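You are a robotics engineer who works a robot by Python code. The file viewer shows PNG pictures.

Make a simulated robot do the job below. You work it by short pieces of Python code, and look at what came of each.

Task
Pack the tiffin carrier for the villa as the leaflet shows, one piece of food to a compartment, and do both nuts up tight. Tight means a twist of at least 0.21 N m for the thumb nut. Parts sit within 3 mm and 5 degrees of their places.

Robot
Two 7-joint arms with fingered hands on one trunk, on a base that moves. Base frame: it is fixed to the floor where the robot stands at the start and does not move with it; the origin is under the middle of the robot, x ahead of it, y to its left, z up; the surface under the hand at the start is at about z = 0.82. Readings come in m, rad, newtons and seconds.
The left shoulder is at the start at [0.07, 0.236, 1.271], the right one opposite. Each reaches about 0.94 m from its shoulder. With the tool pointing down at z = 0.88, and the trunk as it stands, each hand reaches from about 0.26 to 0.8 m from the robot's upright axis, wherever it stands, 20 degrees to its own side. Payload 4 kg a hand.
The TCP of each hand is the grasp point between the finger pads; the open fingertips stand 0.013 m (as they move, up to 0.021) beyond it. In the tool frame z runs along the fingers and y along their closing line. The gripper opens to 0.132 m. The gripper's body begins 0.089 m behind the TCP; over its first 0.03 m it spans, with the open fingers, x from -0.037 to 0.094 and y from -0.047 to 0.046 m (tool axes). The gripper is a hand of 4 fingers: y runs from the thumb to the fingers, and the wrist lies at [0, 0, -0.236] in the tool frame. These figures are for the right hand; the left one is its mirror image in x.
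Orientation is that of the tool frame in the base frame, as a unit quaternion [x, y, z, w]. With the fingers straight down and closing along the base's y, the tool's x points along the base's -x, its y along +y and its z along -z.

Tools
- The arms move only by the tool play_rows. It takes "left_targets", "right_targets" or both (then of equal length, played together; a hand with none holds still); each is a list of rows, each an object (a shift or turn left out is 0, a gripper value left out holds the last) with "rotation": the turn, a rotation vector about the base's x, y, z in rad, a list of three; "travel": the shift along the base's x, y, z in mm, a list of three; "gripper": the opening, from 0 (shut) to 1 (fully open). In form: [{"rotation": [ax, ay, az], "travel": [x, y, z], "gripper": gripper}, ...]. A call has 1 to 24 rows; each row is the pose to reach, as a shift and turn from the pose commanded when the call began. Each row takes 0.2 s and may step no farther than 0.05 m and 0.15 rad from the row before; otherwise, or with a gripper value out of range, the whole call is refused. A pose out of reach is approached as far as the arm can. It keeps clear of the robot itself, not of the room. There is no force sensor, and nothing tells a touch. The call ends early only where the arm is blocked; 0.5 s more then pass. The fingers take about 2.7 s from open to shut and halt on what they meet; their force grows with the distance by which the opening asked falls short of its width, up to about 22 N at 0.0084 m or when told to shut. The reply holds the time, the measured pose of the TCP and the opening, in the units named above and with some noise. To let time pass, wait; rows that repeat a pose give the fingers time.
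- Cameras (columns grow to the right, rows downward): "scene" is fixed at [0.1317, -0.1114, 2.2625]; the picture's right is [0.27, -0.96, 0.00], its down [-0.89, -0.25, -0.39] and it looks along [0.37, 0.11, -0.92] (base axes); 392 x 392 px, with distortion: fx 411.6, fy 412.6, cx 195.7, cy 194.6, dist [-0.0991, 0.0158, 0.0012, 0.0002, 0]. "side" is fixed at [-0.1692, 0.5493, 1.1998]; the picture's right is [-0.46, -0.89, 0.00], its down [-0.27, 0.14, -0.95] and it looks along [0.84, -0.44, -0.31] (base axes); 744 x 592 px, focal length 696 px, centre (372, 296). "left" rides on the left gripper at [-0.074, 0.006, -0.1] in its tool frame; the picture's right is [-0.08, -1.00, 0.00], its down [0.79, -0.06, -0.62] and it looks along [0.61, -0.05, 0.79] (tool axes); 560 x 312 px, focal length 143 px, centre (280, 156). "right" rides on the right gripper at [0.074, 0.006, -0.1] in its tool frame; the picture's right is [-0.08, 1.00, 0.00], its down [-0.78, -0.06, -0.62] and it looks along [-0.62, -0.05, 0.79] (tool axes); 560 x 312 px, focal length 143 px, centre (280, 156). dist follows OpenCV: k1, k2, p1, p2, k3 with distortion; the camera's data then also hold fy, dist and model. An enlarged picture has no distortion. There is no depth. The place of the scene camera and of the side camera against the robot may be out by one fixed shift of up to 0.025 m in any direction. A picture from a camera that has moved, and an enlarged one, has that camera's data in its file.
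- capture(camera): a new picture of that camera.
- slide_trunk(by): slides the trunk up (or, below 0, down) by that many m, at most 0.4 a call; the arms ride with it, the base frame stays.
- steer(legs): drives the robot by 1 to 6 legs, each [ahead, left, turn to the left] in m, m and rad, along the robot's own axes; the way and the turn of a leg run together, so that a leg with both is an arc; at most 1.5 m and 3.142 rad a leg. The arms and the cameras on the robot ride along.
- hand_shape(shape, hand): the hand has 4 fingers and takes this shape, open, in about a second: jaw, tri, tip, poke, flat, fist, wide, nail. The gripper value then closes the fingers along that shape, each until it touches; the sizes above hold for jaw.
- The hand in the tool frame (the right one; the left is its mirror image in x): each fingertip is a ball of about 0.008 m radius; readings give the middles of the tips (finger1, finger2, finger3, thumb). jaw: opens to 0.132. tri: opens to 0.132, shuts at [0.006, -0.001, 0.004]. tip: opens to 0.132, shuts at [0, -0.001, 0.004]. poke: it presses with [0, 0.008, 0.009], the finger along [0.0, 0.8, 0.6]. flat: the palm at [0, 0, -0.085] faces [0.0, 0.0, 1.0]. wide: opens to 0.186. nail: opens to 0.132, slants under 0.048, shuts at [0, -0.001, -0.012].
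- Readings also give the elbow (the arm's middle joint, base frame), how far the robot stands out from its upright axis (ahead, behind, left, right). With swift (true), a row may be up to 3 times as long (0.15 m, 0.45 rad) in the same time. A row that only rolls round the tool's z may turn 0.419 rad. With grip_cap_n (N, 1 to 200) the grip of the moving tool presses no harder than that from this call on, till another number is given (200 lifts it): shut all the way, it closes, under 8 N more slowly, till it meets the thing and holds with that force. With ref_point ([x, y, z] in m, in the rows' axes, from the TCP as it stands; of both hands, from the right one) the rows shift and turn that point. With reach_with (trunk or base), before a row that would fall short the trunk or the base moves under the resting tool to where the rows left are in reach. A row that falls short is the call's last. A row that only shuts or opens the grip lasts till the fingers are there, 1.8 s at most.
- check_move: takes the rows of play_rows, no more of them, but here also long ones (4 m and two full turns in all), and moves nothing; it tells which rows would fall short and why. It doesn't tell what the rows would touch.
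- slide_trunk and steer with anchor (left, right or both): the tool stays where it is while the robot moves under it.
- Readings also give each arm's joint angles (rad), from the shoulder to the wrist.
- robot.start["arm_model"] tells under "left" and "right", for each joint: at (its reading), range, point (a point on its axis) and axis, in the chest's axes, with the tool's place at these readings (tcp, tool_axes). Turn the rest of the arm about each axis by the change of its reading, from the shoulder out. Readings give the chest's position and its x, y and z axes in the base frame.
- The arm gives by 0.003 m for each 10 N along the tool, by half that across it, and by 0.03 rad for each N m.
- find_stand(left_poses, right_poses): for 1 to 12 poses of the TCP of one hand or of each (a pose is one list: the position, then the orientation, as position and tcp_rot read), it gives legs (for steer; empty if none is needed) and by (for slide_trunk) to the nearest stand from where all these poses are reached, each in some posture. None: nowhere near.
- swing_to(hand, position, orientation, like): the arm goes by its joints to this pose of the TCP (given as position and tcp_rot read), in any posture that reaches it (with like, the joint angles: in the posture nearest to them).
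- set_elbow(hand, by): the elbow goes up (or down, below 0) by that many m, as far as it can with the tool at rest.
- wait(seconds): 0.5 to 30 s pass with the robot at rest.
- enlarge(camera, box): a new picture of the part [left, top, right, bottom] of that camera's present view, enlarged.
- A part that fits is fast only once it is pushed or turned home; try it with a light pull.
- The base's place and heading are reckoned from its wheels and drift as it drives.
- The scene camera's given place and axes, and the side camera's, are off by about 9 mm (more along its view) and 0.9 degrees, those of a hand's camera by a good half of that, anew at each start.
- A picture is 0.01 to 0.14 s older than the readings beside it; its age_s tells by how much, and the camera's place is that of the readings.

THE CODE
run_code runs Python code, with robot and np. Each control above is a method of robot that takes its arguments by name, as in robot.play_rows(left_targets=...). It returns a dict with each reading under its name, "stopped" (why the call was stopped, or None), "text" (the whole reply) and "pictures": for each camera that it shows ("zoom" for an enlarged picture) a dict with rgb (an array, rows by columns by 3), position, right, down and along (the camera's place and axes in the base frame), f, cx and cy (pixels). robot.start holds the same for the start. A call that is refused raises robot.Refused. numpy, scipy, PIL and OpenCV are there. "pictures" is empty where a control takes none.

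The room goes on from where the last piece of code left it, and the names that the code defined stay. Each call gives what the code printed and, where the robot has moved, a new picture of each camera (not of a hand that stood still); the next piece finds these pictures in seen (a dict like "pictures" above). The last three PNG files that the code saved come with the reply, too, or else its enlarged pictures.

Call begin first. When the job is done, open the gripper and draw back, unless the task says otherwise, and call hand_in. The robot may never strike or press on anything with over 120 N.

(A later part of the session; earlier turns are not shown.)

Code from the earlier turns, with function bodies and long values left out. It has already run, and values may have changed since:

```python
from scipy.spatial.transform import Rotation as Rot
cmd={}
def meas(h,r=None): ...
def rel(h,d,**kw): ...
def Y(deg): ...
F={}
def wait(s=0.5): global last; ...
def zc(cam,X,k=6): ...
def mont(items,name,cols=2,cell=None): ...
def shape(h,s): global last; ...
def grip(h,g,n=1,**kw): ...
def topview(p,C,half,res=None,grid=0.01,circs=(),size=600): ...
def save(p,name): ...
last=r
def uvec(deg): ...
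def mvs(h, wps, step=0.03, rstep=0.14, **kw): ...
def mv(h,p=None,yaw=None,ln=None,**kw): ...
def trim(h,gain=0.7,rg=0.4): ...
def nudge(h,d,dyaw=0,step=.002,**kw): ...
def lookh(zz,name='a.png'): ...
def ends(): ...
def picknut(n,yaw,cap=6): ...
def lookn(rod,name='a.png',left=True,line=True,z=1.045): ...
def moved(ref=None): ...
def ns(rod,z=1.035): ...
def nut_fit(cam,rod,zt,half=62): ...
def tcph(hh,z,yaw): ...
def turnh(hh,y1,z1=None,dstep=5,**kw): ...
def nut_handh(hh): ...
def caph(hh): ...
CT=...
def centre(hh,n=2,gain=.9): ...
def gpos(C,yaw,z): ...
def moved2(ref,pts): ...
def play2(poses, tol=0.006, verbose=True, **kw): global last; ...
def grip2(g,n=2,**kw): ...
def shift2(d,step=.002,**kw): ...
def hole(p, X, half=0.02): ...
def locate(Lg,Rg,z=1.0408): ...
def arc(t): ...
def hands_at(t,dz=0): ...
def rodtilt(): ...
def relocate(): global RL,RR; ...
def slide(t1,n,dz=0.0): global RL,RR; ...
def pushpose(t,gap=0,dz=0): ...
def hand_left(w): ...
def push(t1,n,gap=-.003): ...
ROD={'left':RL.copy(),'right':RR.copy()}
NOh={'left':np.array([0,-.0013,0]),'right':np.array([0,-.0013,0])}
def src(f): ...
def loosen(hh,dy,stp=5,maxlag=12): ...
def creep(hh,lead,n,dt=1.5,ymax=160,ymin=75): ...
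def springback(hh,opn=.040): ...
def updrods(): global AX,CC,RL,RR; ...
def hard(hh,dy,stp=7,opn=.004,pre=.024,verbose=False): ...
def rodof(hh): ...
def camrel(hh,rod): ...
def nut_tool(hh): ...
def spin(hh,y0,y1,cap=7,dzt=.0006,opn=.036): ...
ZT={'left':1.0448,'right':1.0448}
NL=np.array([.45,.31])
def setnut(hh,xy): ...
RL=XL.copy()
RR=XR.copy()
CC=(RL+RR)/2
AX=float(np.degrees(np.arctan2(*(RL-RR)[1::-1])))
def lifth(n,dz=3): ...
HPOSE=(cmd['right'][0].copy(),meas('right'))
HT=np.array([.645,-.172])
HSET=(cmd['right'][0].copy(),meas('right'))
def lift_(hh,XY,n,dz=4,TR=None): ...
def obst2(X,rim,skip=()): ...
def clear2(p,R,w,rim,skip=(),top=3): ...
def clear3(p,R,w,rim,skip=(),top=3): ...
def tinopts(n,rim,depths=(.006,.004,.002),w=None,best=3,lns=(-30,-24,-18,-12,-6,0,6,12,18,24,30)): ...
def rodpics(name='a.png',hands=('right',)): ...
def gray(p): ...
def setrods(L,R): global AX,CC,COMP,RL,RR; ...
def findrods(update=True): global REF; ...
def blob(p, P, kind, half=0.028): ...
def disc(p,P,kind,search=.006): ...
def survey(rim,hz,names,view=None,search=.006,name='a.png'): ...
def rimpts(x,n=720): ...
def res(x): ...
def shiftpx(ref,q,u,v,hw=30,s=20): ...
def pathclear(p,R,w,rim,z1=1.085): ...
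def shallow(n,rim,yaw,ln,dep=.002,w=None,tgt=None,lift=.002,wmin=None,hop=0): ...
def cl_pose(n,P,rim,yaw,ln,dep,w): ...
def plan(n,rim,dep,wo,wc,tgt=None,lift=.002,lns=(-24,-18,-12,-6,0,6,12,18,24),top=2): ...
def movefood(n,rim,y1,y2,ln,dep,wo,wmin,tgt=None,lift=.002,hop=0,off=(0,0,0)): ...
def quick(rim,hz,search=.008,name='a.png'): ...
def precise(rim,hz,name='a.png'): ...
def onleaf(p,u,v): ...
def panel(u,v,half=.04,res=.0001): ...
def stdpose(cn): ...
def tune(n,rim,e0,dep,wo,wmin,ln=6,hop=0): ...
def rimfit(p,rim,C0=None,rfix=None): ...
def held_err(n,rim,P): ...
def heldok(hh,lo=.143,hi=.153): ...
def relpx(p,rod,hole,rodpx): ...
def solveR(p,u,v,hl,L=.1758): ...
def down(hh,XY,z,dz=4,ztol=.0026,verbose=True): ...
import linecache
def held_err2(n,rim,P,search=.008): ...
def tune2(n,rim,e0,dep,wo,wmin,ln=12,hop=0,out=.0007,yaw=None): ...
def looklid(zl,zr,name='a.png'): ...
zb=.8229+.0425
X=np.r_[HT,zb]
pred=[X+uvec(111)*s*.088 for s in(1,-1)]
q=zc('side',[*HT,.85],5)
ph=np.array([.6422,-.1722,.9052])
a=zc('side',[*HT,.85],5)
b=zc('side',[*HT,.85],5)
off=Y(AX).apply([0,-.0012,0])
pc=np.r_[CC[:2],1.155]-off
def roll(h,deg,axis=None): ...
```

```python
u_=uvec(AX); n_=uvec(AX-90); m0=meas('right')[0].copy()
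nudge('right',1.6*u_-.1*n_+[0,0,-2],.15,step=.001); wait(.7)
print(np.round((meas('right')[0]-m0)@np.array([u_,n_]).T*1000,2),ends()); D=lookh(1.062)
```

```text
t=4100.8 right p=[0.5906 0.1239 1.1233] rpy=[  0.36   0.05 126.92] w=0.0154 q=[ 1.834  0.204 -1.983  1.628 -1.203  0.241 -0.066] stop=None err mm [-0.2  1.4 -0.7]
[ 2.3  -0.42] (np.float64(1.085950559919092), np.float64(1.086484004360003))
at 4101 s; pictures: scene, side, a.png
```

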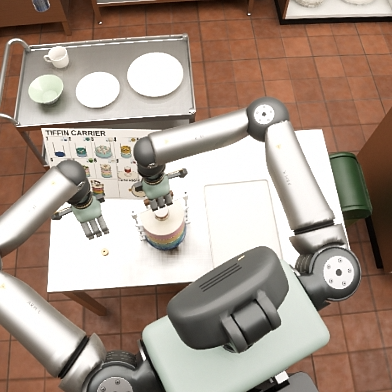

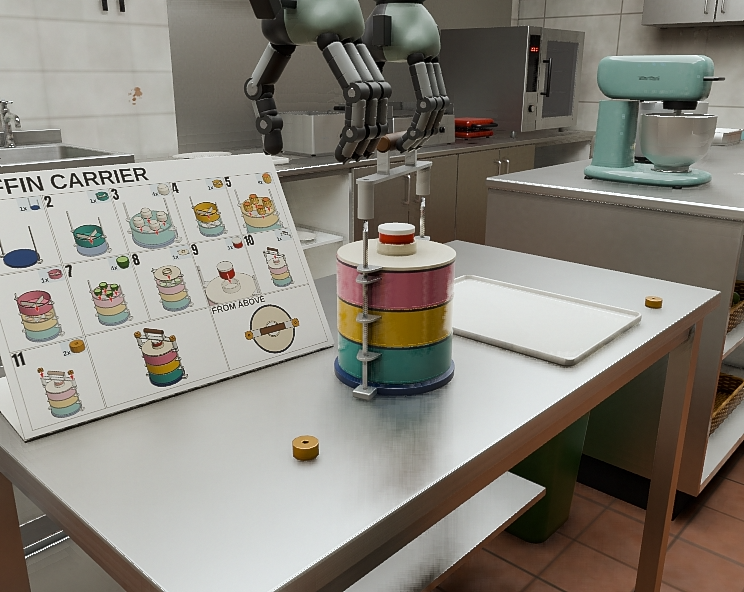

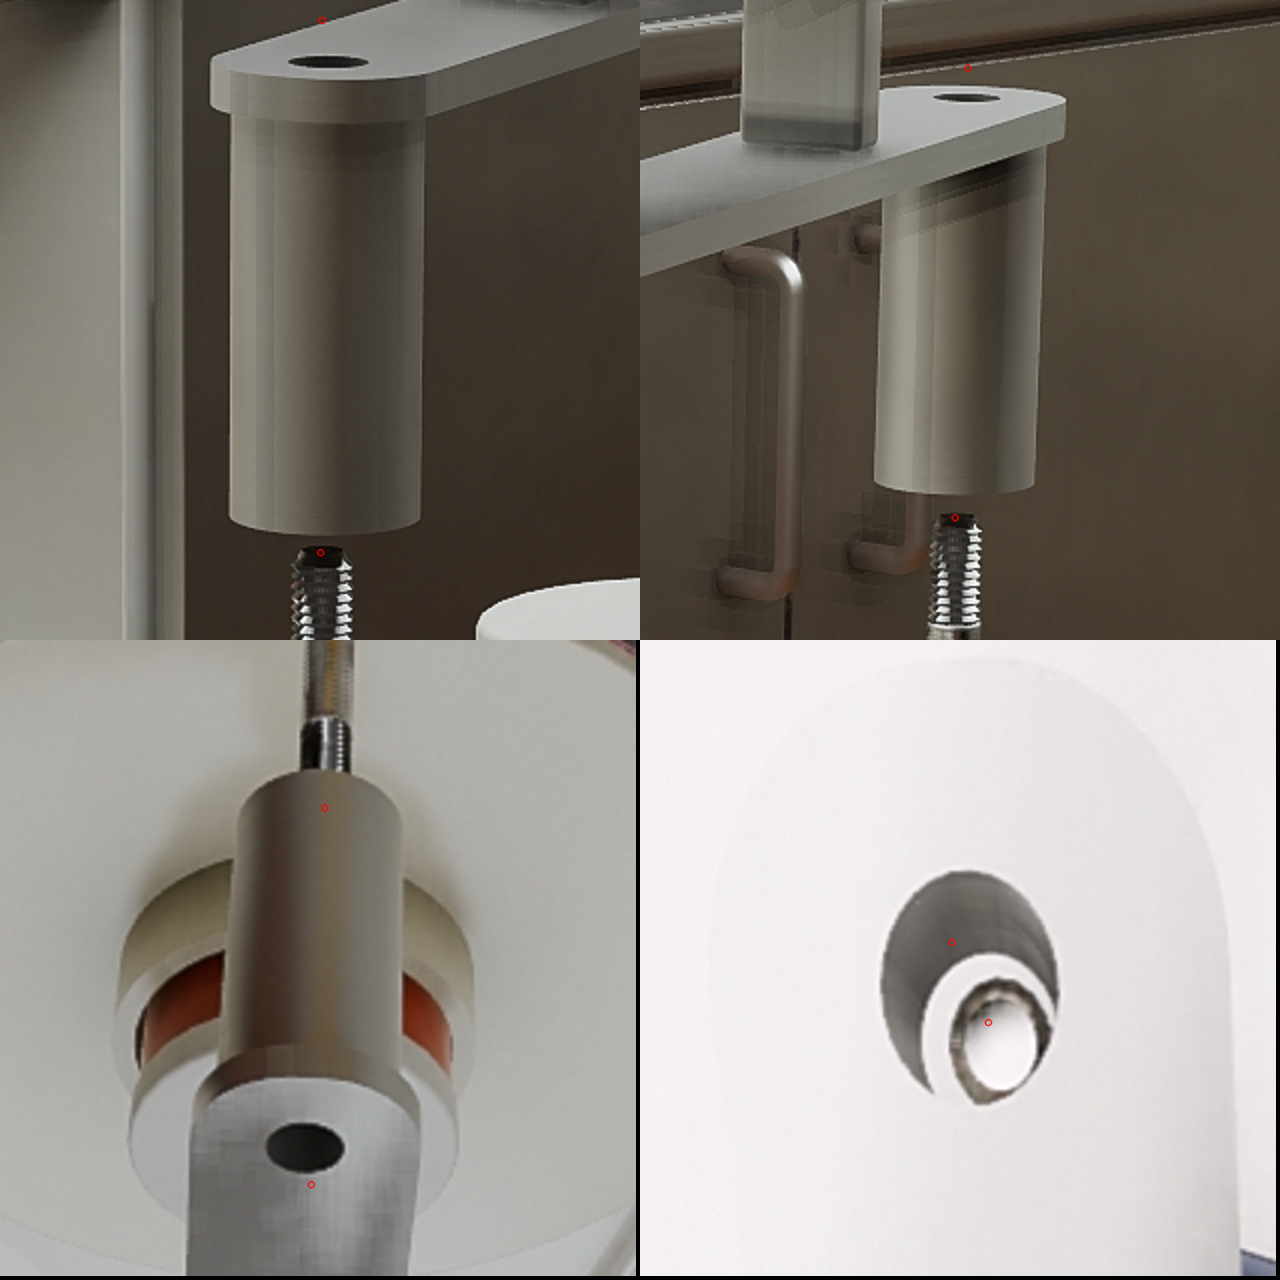

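```python
nudge('right',[0,0,-.5],-.22,step=.001); wait(.6); print(ends())
def downh(XY,z,dz=1.5,ztol=.0022,dtol=.003):
    while cmd['right'][0][2]>z+1e-6:
        e=np.array(XY)-meas('right')[0][:2]; d=np.clip(.2*e,-.00025,.00025)*1000
        nudge('right',[d[0],d[1],-min(dz,(cmd['right'][0][2]-z)*1000)],step=.001,verbose=False); mp=meas('right')[0]; m_=moved(); ez=mp[2]-cmd['right'][0][2]
        a,b=ends() if mp[2]>1.084 else (0,0); print(mp,round(ez*1000,1),round(a,4),round(b,4),m_[0])
        if ez>ztol:
            wait(.5); ez=meas('right')[0][2]-cmd['right'][0][2]
            if ez>ztol-.0005: print('blocked',round(ez*1000,1)); return False
        if abs(a-b)>dtol or max(abs(m_[0][0]),abs(m_[0][1]))>2: print('tilt/moved'); return False
    return True
XY=np.array([.5908,.1238]); ok=downh(XY,1.113); wait(.5); print(ok); D=lookh(1.05)
```

```text
t=4101.7 right p=[0.5909 0.1235 1.1234] rpy=[  0.36   0.05 126.92] w=0.0154 q=[ 1.834  0.206 -1.983  1.628 -1.203  0.241 -0.068] stop=None err mm [ 0.1  1.  -0.1]
(np.float64(1.085950559919092), np.float64(1.0864872659167342))
[0.5915 0.123  1.1216] -0.4 1.0845 1.0852 (0, 0, 1.0)
[0.5911 0.1239 1.1193] -1.2 1.0828 1.0834 (0, 0, 1.0)
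[0.5908 0.1233 1.119 ] 0.0 1.0813 1.0821 (0, 0, 1.0)
[0.5913 0.1235 1.1174] -0.1 1.0799 1.0806 (0, 0, 1.0)
[0.5904 0.1236 1.1158] -0.2 1.0786 1.0793 (0, 0, 1.0)
[0.5908 0.1236 1.113 ] -1.5 1.0767 1.0773 (0, 0, 1.0)
[0.5902 0.1234 1.1121] -0.9 1.0754 1.076 (0, 0, 1.0)
True
at 4107 s; pictures: scene, right, side, a.png
```

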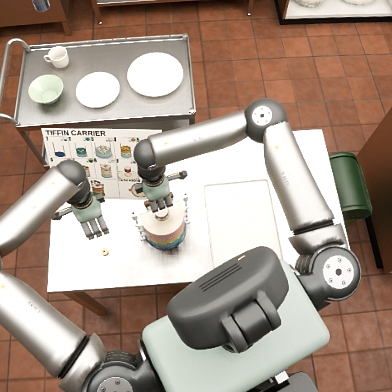

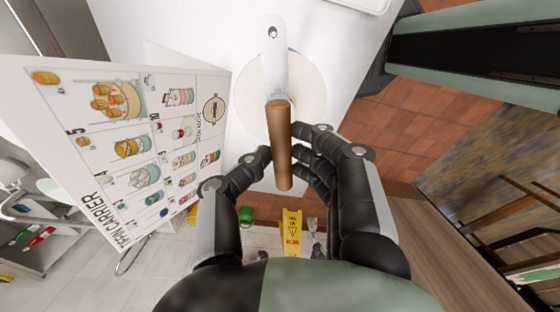

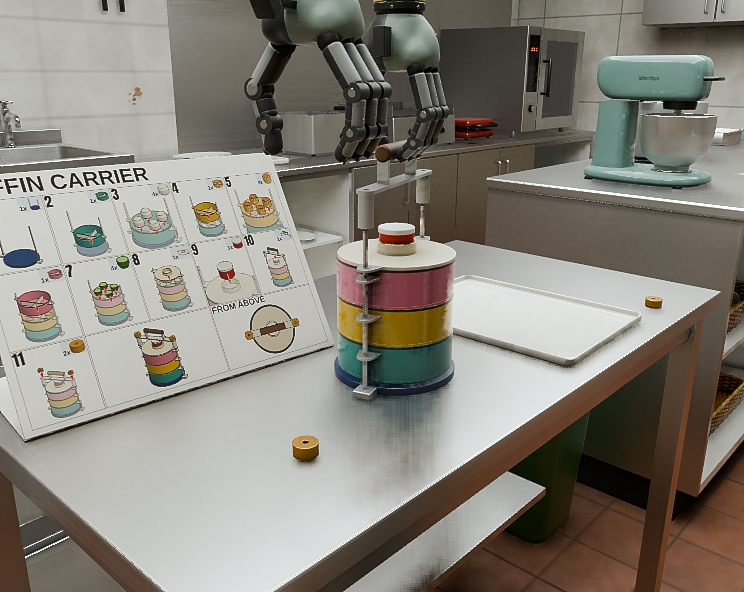

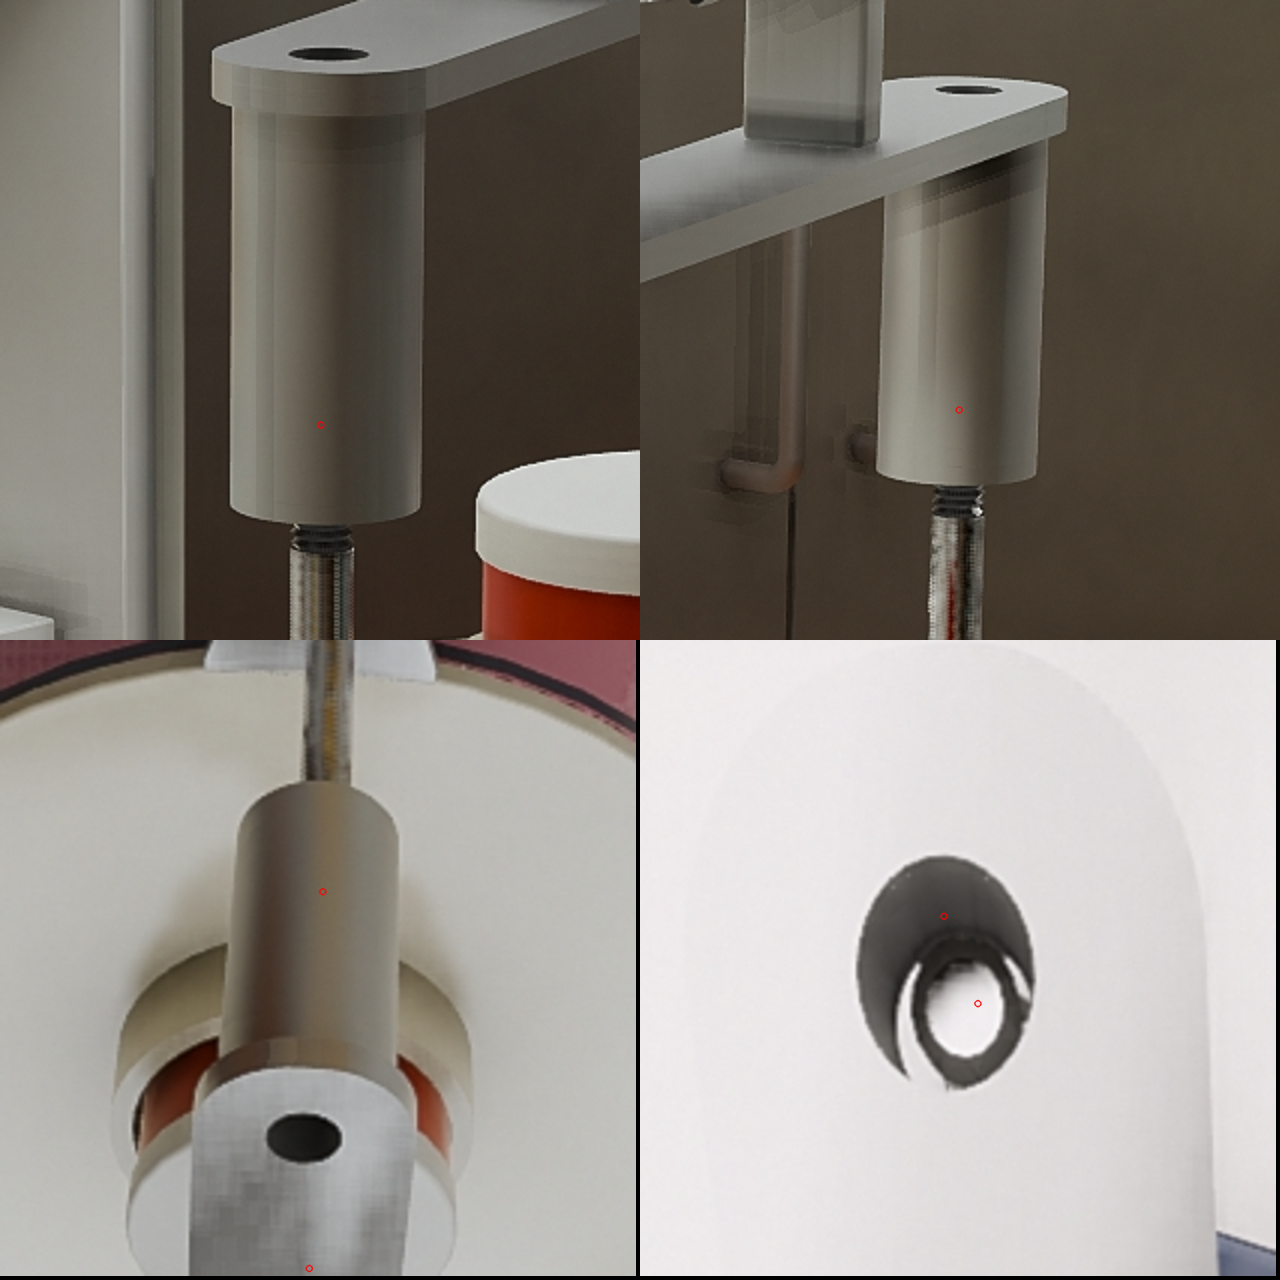

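```python
nudge('right',.35*n_-.2*u_,-.15,step=.001); wait(.6)
XY=np.array([.5911,.1237]); ok=downh(XY,1.104); wait(.5); print(ok); D=lookh(1.045)
```

```text
t=4107.2 right p=[0.5907 0.1234 1.1119] rpy=[  0.56   0.16 126.41] w=0.0154 q=[ 1.813  0.201 -1.99   1.618 -1.194  0.225 -0.063] stop=None err mm [-0.2  0.4 -1.1]
[0.5916 0.1235 1.1098] -1.7 1.0739 1.0746 (0, 0, 1.0)
[0.5906 0.124  1.1095] -0.5 1.0722 1.0729 (0, 0, 1.0)
[0.5909 0.123  1.1081] -0.4 1.0709 1.0716 (0, 0, 1.0)
[0.5916 0.1234 1.105 ] -2.0 1.0685 1.0691 (0, 0, 1.0)
[0.5922 0.1241 1.1056] 0.1 1.0679 1.0687 (0, 0, 1.0)
[0.5932 0.1241 1.1031] -0.9 1.0655 1.0665 (0, 0, 1.0)
True
at 4112 s; pictures: scene, right, side, a.png
```

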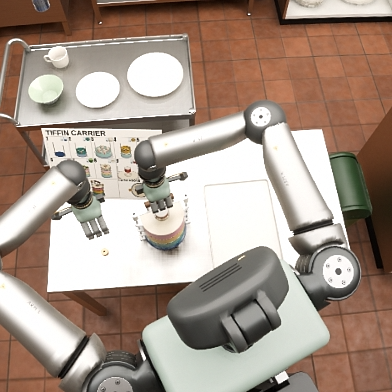

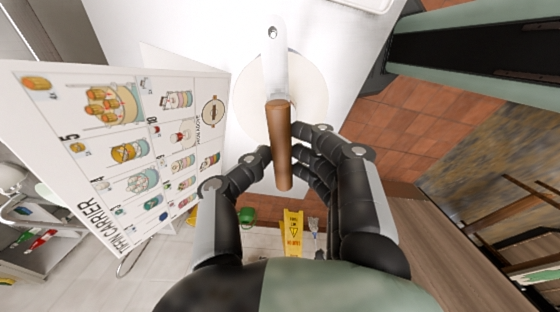

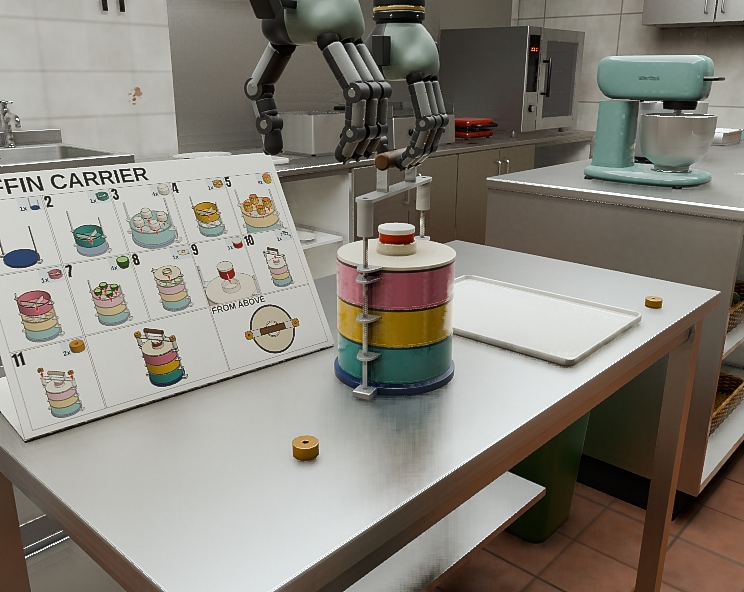

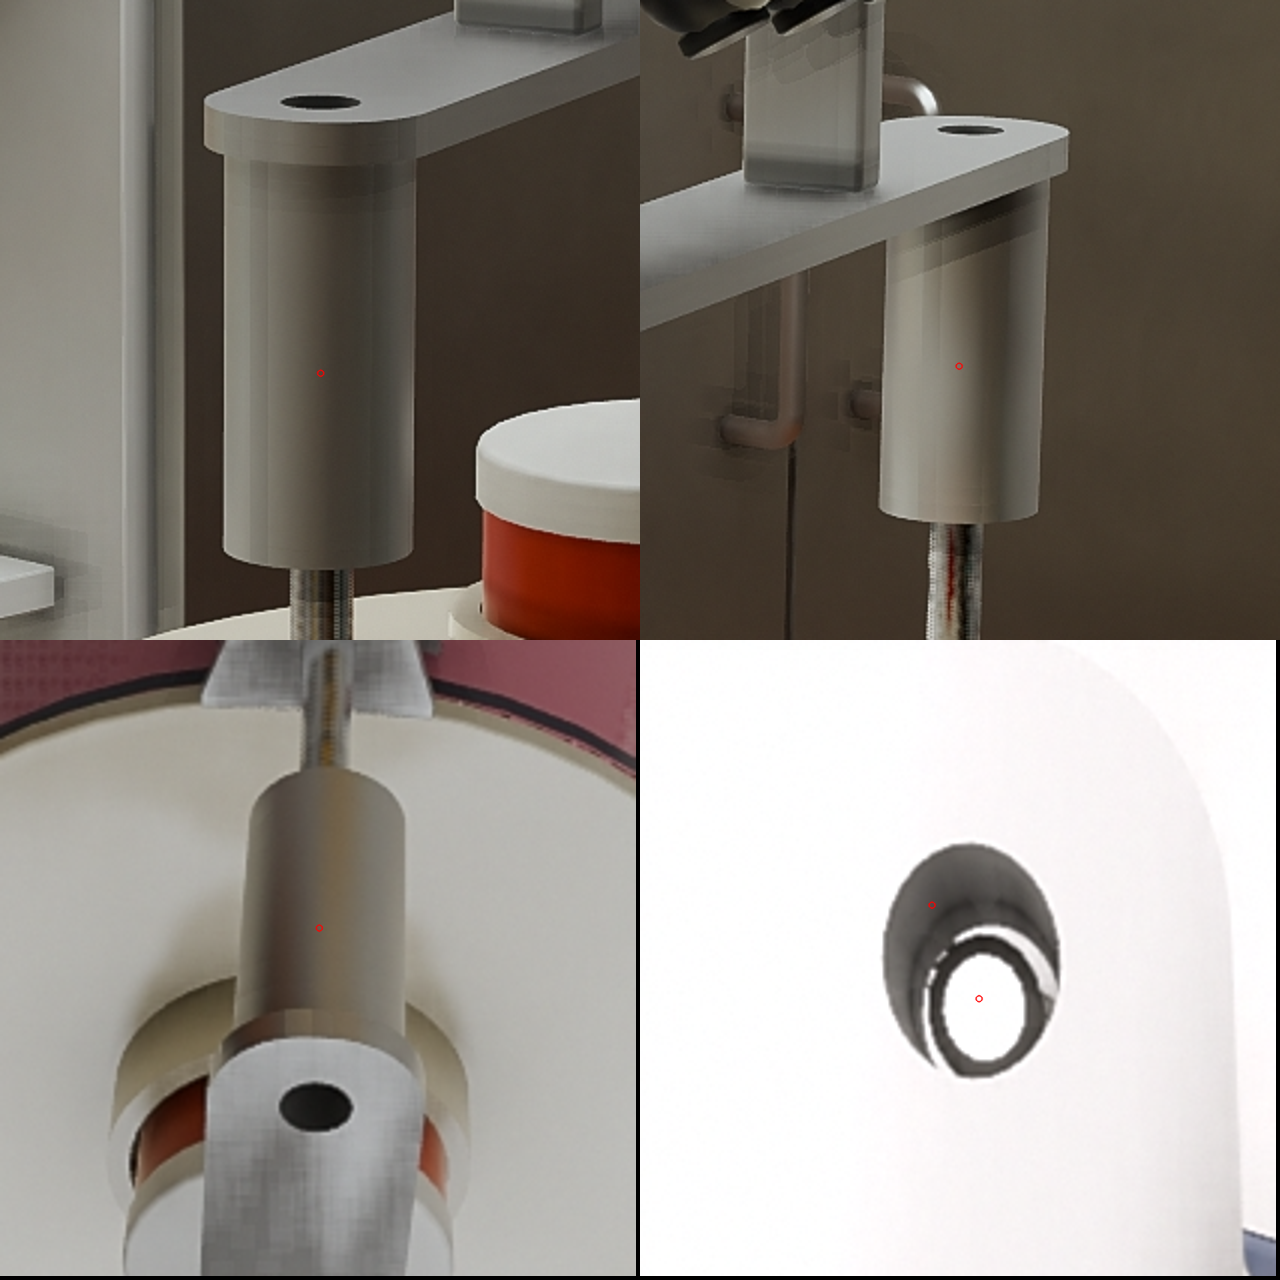

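```python
XY=np.array([.5917,.1238]); ok=downh(XY,1.070,dz=2.5,dtol=.0035) and downh(XY,1.0615,dz=1.5); wait(.5); print(ok,meas('right')[0]); D=lookh(1.012)
```

```text
[0.5906 0.1238 1.1018] 0.3 1.0646 1.0654 (0, 0, 1.0)
[0.5913 0.1231 1.0987] -0.3 1.0612 1.062 (0, 0, 1.0)
[0.5904 0.1225 1.0959] -0.6 1.059 1.0598 (0, 0, 1.0)
[0.5902 0.1239 1.0928] -1.2 1.0563 1.0571 (0, 0, 1.0)
[0.5905 0.1251 1.0909] -0.6 1.0535 1.0547 (0, 0, 1.0)
[0.5925 0.1239 1.0887] -0.3 1.0514 1.052 (0, 0, 1.0)
[0.5922 0.1231 1.0862] -0.3 1.0489 1.0493 (0, 0, 1.0)
[0.5915 0.1243 1.0816] -2.4 0 0 (0, 0, 1.0)
[0.591  0.1226 1.0815] -0.0 0 0 (0, 0, 1.0)
[0.5935 0.123  1.0777] -1.3 0 0 (0, 0, 1.0)
[0.5901 0.1232 1.0752] -1.3 0 0 (0, 0, 1.0)
[0.5928 0.1235 1.0731] -0.9 0 0 (0, 0, 1.0)
[0.5914 0.1234 1.0714] -0.1 0 0 (0, 0, 1.0)
[0.5923 0.1233 1.0692] -0.8 0 0 (0, 0, 1.0)
[0.5913 0.1244 1.0668] -1.7 0 0 (0, 0, 1.0)
[0.5916 0.1243 1.0659] -1.1 0 0 (0, 0, 1.0)
[0.5918 0.1244 1.0651] -0.4 0 0 (0, 0, 1.0)
[0.5926 0.1241 1.0651] 1.1 0 0 (0, 0, 1.0)
[0.5926 0.1242 1.0647] 2.2 0 0 (0, 0, 1.0)
blocked 2.2
False [0.5926 0.1242 1.0647]
at 4128 s; pictures: scene, right, side, a.png
```

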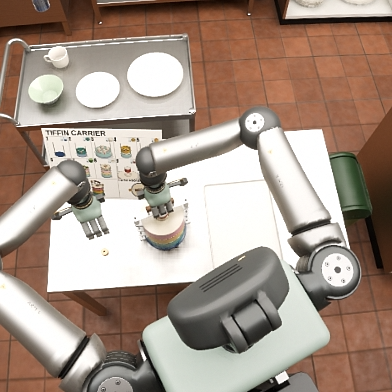

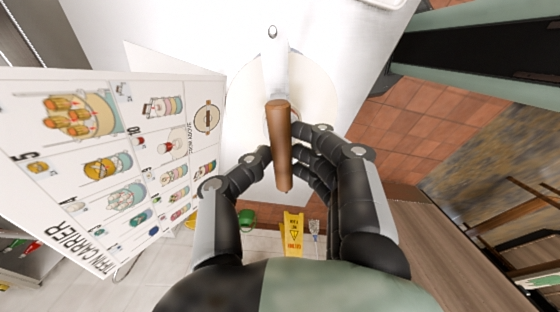

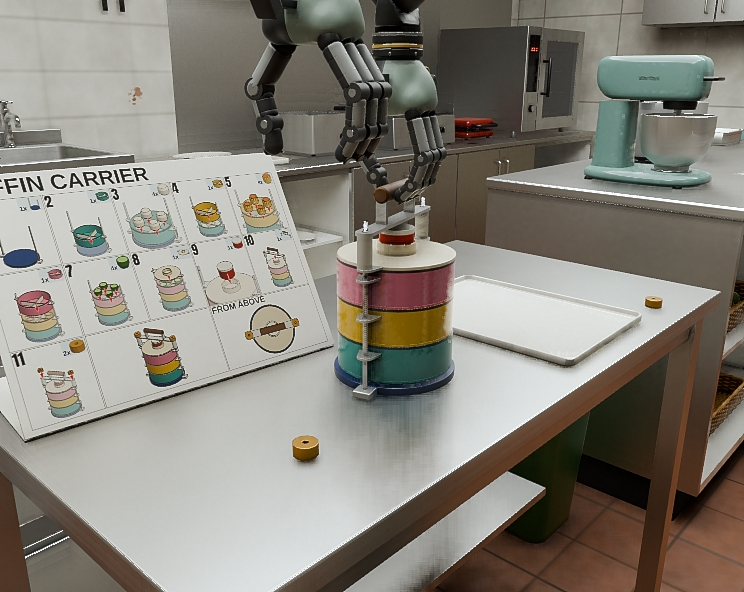

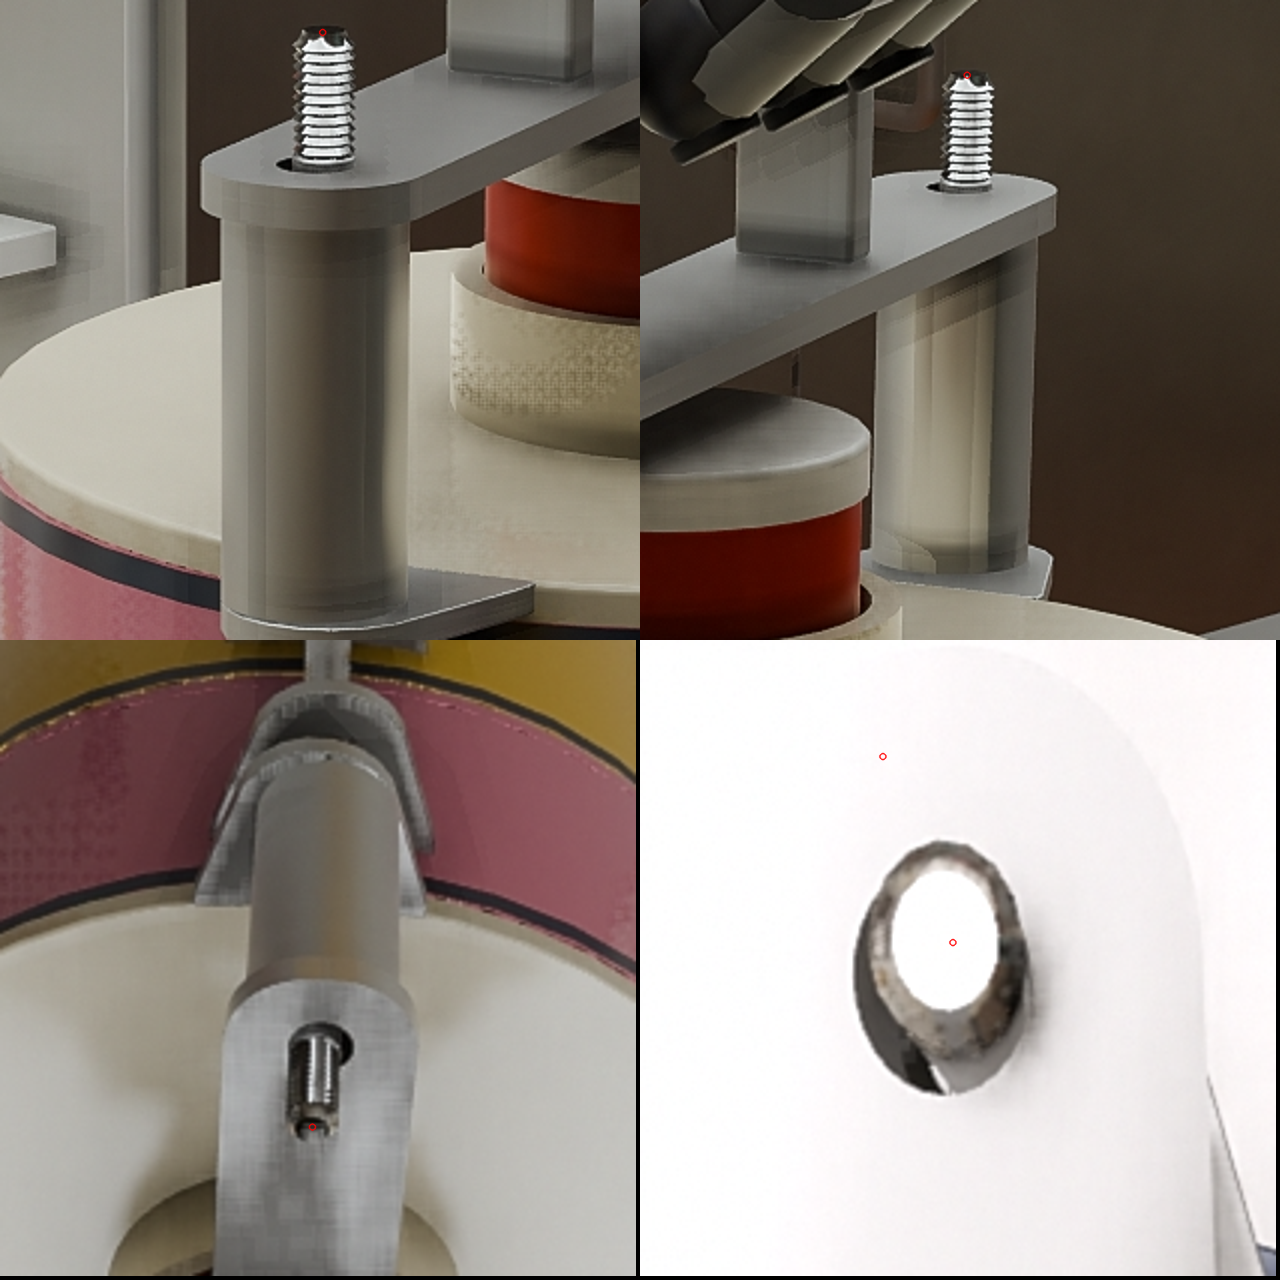

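```python
nudge('right',[0,0,1.5],verbose=False)
grip('right',.024/.132,1); grip('right',.04/.132,2); print(last['right_grip_width'],moved())
mv('right',[*cmd['right'][0][:2],1.13],step=.012,verbose=False); mv('right',[.72,-.06,1.11],AX,0,verbose=False)
findrods()
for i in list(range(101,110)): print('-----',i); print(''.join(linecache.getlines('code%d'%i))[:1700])
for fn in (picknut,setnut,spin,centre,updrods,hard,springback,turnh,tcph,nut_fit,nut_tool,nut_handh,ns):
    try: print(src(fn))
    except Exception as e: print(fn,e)
print(ROD,ZT,NOh,F['N1'],NL)
```

```text
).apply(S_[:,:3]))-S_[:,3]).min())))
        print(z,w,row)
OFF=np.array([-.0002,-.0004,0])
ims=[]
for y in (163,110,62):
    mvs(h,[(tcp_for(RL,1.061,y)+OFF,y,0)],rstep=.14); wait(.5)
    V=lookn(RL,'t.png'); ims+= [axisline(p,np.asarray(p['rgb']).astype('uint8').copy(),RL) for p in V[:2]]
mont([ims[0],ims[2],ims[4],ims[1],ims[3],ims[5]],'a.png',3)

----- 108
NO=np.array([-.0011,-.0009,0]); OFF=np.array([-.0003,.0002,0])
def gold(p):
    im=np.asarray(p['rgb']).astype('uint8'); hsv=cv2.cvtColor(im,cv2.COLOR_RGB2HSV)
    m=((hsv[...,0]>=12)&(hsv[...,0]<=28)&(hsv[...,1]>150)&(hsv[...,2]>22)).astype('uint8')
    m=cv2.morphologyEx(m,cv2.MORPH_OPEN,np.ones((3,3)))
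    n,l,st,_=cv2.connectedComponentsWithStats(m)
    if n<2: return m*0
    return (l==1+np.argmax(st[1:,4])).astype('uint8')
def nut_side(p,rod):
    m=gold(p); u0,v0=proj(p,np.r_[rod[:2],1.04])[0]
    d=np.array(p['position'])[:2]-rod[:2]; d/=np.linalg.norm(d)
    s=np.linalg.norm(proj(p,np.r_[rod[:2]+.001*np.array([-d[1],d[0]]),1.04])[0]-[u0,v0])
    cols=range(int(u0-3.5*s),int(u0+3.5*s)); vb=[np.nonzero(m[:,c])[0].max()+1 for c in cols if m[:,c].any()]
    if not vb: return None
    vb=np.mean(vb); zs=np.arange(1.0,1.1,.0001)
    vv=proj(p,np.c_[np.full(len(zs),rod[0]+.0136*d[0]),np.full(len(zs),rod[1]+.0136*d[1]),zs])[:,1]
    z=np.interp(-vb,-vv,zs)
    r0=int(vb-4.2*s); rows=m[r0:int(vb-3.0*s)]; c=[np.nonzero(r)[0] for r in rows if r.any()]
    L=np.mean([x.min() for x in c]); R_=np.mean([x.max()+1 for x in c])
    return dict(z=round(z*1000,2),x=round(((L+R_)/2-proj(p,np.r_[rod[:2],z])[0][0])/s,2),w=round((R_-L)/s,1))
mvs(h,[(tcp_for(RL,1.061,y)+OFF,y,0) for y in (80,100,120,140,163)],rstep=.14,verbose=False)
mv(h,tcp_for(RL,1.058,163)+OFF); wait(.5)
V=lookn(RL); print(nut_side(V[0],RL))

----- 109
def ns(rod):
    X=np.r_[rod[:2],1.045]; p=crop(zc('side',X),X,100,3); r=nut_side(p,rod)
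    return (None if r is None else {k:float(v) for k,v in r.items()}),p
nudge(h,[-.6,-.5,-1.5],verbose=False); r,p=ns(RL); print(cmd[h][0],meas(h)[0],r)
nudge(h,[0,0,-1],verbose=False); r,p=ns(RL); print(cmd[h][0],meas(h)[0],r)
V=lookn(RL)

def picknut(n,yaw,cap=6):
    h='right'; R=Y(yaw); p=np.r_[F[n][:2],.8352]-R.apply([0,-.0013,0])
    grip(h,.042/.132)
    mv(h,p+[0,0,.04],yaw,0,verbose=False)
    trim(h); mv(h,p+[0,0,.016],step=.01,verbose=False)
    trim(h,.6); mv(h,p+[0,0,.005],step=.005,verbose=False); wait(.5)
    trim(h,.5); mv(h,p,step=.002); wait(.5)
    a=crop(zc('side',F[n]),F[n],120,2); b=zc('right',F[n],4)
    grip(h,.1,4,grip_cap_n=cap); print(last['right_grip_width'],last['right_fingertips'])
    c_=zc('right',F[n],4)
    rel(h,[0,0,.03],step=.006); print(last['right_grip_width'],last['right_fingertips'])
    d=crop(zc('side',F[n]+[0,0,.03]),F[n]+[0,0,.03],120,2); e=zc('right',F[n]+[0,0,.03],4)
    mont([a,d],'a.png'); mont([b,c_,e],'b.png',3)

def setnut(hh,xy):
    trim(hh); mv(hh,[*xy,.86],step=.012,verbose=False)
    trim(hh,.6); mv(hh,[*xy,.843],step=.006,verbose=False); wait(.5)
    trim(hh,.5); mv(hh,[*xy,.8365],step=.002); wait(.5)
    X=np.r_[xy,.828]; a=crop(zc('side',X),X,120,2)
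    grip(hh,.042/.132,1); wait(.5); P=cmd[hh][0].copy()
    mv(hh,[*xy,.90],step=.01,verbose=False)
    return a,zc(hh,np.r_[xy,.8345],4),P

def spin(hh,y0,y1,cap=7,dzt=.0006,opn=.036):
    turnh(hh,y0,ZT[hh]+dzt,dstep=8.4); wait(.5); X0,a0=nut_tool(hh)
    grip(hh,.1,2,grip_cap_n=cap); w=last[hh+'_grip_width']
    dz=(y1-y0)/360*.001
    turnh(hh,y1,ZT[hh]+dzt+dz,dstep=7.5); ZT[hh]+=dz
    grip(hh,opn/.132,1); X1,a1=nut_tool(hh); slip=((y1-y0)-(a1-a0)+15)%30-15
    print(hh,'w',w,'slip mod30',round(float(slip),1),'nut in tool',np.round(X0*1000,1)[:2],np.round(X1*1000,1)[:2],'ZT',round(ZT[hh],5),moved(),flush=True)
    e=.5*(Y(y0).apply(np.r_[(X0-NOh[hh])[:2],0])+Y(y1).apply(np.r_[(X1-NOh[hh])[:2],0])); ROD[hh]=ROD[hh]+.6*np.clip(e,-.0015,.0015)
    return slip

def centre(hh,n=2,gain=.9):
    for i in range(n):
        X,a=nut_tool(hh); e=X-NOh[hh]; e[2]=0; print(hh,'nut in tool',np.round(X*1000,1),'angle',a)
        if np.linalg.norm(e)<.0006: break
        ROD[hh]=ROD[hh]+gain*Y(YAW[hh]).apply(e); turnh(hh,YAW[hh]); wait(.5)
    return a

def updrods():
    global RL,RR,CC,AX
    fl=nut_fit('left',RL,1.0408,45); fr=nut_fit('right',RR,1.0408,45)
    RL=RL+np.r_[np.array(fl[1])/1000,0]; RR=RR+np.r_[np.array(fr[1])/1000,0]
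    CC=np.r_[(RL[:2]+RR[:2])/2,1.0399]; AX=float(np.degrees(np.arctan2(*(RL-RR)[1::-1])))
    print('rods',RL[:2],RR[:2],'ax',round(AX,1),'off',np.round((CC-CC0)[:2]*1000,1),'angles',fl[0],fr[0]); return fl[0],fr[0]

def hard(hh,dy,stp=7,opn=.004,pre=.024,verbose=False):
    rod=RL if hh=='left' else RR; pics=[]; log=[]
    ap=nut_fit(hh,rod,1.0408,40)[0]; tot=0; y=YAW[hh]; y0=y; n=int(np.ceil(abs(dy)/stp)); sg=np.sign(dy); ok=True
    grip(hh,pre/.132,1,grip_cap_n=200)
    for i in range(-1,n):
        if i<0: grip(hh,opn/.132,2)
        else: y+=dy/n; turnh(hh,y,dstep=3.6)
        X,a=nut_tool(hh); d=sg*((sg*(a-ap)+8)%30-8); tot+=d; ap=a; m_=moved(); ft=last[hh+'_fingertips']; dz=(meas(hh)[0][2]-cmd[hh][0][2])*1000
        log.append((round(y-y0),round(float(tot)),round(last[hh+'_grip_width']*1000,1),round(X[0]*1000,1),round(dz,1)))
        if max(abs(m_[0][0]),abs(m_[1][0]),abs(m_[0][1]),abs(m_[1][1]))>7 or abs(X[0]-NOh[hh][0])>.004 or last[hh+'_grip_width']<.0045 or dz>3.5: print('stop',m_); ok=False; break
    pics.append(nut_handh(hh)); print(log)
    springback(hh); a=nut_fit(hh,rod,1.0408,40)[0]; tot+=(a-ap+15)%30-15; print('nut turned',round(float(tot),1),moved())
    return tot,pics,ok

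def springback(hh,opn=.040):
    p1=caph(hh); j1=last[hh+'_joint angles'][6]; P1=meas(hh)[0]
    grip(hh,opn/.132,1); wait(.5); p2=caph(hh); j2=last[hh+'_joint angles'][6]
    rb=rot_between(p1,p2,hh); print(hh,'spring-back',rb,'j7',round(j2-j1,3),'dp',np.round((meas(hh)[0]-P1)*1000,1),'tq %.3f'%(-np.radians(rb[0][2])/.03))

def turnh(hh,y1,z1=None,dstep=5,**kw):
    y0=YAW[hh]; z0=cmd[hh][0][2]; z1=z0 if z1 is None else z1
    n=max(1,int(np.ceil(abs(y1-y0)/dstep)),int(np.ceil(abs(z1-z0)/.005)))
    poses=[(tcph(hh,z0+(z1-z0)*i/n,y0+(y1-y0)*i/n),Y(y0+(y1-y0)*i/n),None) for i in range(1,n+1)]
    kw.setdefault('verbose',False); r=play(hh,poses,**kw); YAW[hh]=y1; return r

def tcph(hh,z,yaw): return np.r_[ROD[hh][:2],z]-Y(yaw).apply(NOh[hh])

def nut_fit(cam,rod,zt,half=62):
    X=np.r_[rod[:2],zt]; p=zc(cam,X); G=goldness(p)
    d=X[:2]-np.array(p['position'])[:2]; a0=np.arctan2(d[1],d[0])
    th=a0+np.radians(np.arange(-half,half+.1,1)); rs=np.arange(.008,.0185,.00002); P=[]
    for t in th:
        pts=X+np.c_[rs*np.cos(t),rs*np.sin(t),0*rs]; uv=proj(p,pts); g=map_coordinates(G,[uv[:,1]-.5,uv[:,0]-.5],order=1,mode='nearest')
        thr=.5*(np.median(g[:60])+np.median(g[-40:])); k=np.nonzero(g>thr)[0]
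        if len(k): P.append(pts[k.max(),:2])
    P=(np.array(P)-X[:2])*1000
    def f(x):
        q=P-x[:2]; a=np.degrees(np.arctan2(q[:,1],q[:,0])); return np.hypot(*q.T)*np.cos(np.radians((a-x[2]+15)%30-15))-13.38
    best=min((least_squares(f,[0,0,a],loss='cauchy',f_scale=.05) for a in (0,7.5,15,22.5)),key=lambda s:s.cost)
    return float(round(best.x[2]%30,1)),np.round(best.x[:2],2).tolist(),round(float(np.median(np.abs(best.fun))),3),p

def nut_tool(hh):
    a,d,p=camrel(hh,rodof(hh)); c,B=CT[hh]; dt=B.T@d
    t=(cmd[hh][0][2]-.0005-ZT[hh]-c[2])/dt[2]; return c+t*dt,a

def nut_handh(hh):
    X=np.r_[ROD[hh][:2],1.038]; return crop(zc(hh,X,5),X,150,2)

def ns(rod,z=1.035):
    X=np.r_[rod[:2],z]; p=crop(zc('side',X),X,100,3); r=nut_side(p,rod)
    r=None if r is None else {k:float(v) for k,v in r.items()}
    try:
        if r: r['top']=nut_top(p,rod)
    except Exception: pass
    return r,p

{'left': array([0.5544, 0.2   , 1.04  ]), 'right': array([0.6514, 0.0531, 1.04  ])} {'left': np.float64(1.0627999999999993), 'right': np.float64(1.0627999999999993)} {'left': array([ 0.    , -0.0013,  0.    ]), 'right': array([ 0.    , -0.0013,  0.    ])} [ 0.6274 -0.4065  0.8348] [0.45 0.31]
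at 4135 s; pictures: scene, right, side, 9552_zoom.png, 9554_zoom.png, 9556_zoom.png
```

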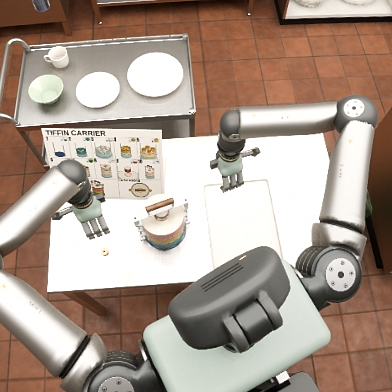

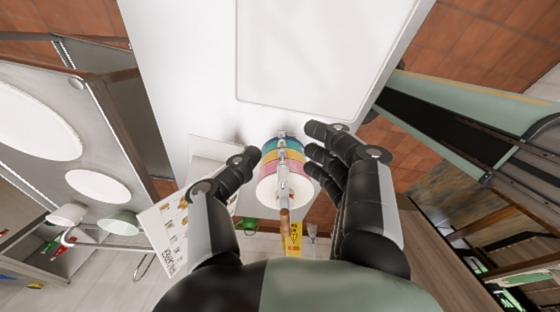

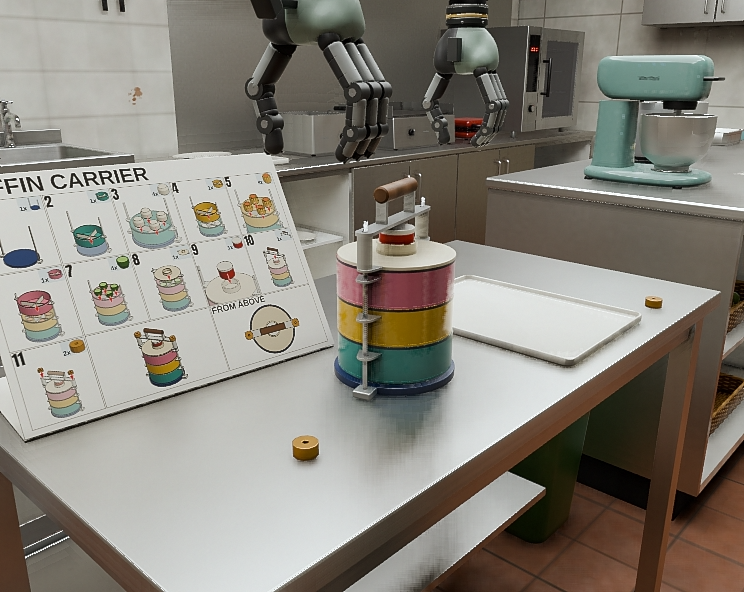

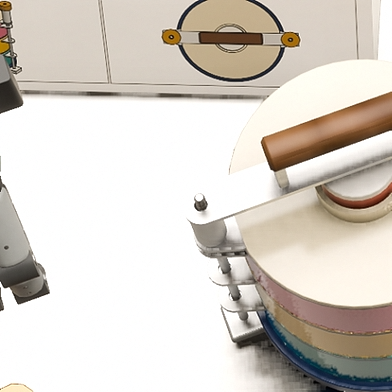

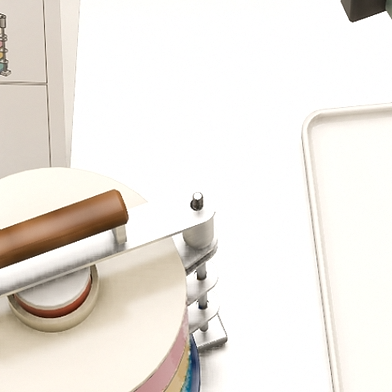

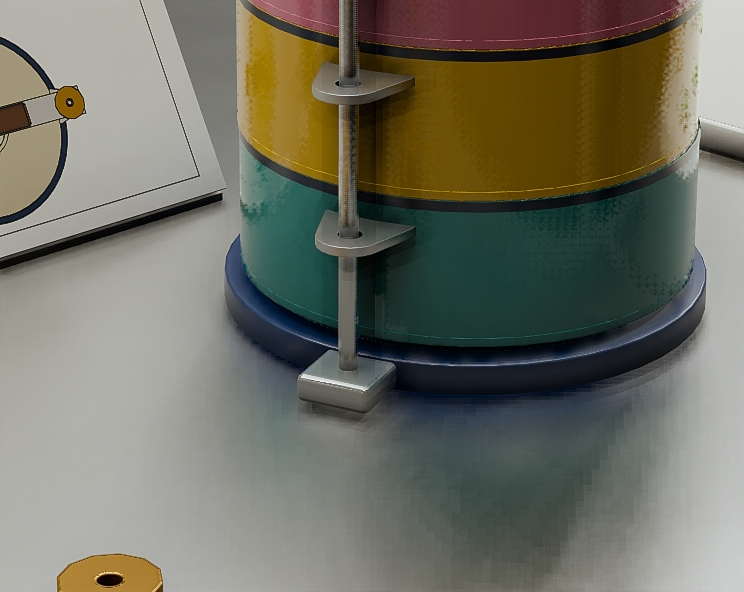

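```python
print(RL,RR,AX,CC,moved())
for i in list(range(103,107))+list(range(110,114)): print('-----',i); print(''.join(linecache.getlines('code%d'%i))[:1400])
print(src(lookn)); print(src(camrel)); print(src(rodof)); print(CT)
```

```text
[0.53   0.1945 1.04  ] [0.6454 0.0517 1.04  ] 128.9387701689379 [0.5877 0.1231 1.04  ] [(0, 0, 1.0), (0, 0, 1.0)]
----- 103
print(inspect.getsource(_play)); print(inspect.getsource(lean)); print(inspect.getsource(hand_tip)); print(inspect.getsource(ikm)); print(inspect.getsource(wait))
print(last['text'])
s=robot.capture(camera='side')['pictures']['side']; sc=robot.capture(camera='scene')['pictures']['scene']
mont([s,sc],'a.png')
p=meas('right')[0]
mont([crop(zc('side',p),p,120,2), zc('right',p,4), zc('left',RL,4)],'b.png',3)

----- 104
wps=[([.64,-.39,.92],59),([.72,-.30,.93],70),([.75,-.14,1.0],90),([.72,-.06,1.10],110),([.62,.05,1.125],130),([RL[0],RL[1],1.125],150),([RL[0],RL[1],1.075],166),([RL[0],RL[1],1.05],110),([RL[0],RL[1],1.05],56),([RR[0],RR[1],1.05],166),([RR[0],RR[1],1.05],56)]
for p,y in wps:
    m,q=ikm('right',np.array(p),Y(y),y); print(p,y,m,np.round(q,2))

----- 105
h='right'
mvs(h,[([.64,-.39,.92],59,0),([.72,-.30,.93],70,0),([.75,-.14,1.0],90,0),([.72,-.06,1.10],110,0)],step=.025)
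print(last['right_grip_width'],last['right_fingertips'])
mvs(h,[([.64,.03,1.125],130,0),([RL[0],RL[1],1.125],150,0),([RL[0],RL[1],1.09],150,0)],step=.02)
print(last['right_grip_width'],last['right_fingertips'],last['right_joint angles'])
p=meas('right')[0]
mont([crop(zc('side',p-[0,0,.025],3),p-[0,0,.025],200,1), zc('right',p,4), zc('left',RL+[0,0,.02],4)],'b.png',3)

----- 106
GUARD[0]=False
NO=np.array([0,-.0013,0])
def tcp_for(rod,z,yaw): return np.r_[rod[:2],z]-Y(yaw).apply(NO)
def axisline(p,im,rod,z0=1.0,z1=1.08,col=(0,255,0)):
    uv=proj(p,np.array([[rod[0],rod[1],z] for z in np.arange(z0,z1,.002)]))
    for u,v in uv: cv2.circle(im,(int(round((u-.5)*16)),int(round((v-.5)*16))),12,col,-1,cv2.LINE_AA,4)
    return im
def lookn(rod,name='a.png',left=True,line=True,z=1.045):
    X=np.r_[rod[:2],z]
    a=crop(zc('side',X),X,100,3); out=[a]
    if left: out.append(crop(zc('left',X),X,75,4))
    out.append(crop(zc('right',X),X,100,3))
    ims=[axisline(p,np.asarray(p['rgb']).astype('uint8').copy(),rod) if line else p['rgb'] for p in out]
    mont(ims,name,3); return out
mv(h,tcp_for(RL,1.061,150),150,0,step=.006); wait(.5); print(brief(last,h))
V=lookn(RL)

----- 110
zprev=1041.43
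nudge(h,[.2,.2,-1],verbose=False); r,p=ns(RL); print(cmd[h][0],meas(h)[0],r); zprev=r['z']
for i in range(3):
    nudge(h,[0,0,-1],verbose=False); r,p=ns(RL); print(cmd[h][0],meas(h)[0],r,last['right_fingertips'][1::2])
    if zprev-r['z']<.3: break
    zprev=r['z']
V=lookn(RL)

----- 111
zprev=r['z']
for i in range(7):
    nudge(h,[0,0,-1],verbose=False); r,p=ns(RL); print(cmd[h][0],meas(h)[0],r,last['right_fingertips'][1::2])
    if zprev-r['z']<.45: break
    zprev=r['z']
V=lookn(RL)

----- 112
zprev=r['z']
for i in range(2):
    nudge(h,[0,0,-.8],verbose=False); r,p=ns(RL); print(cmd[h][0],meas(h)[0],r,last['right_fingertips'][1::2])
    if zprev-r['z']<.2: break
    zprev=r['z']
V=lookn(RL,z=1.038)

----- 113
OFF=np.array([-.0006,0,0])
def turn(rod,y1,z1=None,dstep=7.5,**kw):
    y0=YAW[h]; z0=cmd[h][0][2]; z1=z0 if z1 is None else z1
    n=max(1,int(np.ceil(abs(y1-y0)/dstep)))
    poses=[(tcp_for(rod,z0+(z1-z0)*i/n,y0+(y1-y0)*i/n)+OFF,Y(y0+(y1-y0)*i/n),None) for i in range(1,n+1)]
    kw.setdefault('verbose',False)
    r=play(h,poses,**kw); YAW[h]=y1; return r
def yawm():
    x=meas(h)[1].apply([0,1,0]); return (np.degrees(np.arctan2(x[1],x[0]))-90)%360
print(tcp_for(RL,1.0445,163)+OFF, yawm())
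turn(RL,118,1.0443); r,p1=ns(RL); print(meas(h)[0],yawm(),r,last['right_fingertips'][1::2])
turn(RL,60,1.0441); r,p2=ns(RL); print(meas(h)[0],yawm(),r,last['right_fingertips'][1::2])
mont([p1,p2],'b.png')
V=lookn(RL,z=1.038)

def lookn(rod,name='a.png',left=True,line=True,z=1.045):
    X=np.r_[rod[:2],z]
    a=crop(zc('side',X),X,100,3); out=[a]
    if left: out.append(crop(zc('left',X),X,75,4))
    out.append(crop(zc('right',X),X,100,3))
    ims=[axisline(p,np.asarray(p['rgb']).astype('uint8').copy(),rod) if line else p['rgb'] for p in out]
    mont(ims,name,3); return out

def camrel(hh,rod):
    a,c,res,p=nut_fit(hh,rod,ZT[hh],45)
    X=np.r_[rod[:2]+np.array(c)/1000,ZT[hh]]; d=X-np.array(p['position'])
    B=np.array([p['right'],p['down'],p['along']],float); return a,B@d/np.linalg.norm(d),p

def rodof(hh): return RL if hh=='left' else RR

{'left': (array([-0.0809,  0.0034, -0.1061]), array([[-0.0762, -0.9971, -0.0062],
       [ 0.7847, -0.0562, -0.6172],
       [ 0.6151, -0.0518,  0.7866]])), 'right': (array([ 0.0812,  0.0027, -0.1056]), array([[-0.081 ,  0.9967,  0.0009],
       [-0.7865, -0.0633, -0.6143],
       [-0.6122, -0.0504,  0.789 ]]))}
at 4135 s; pictures: 9559_zoom.png
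```

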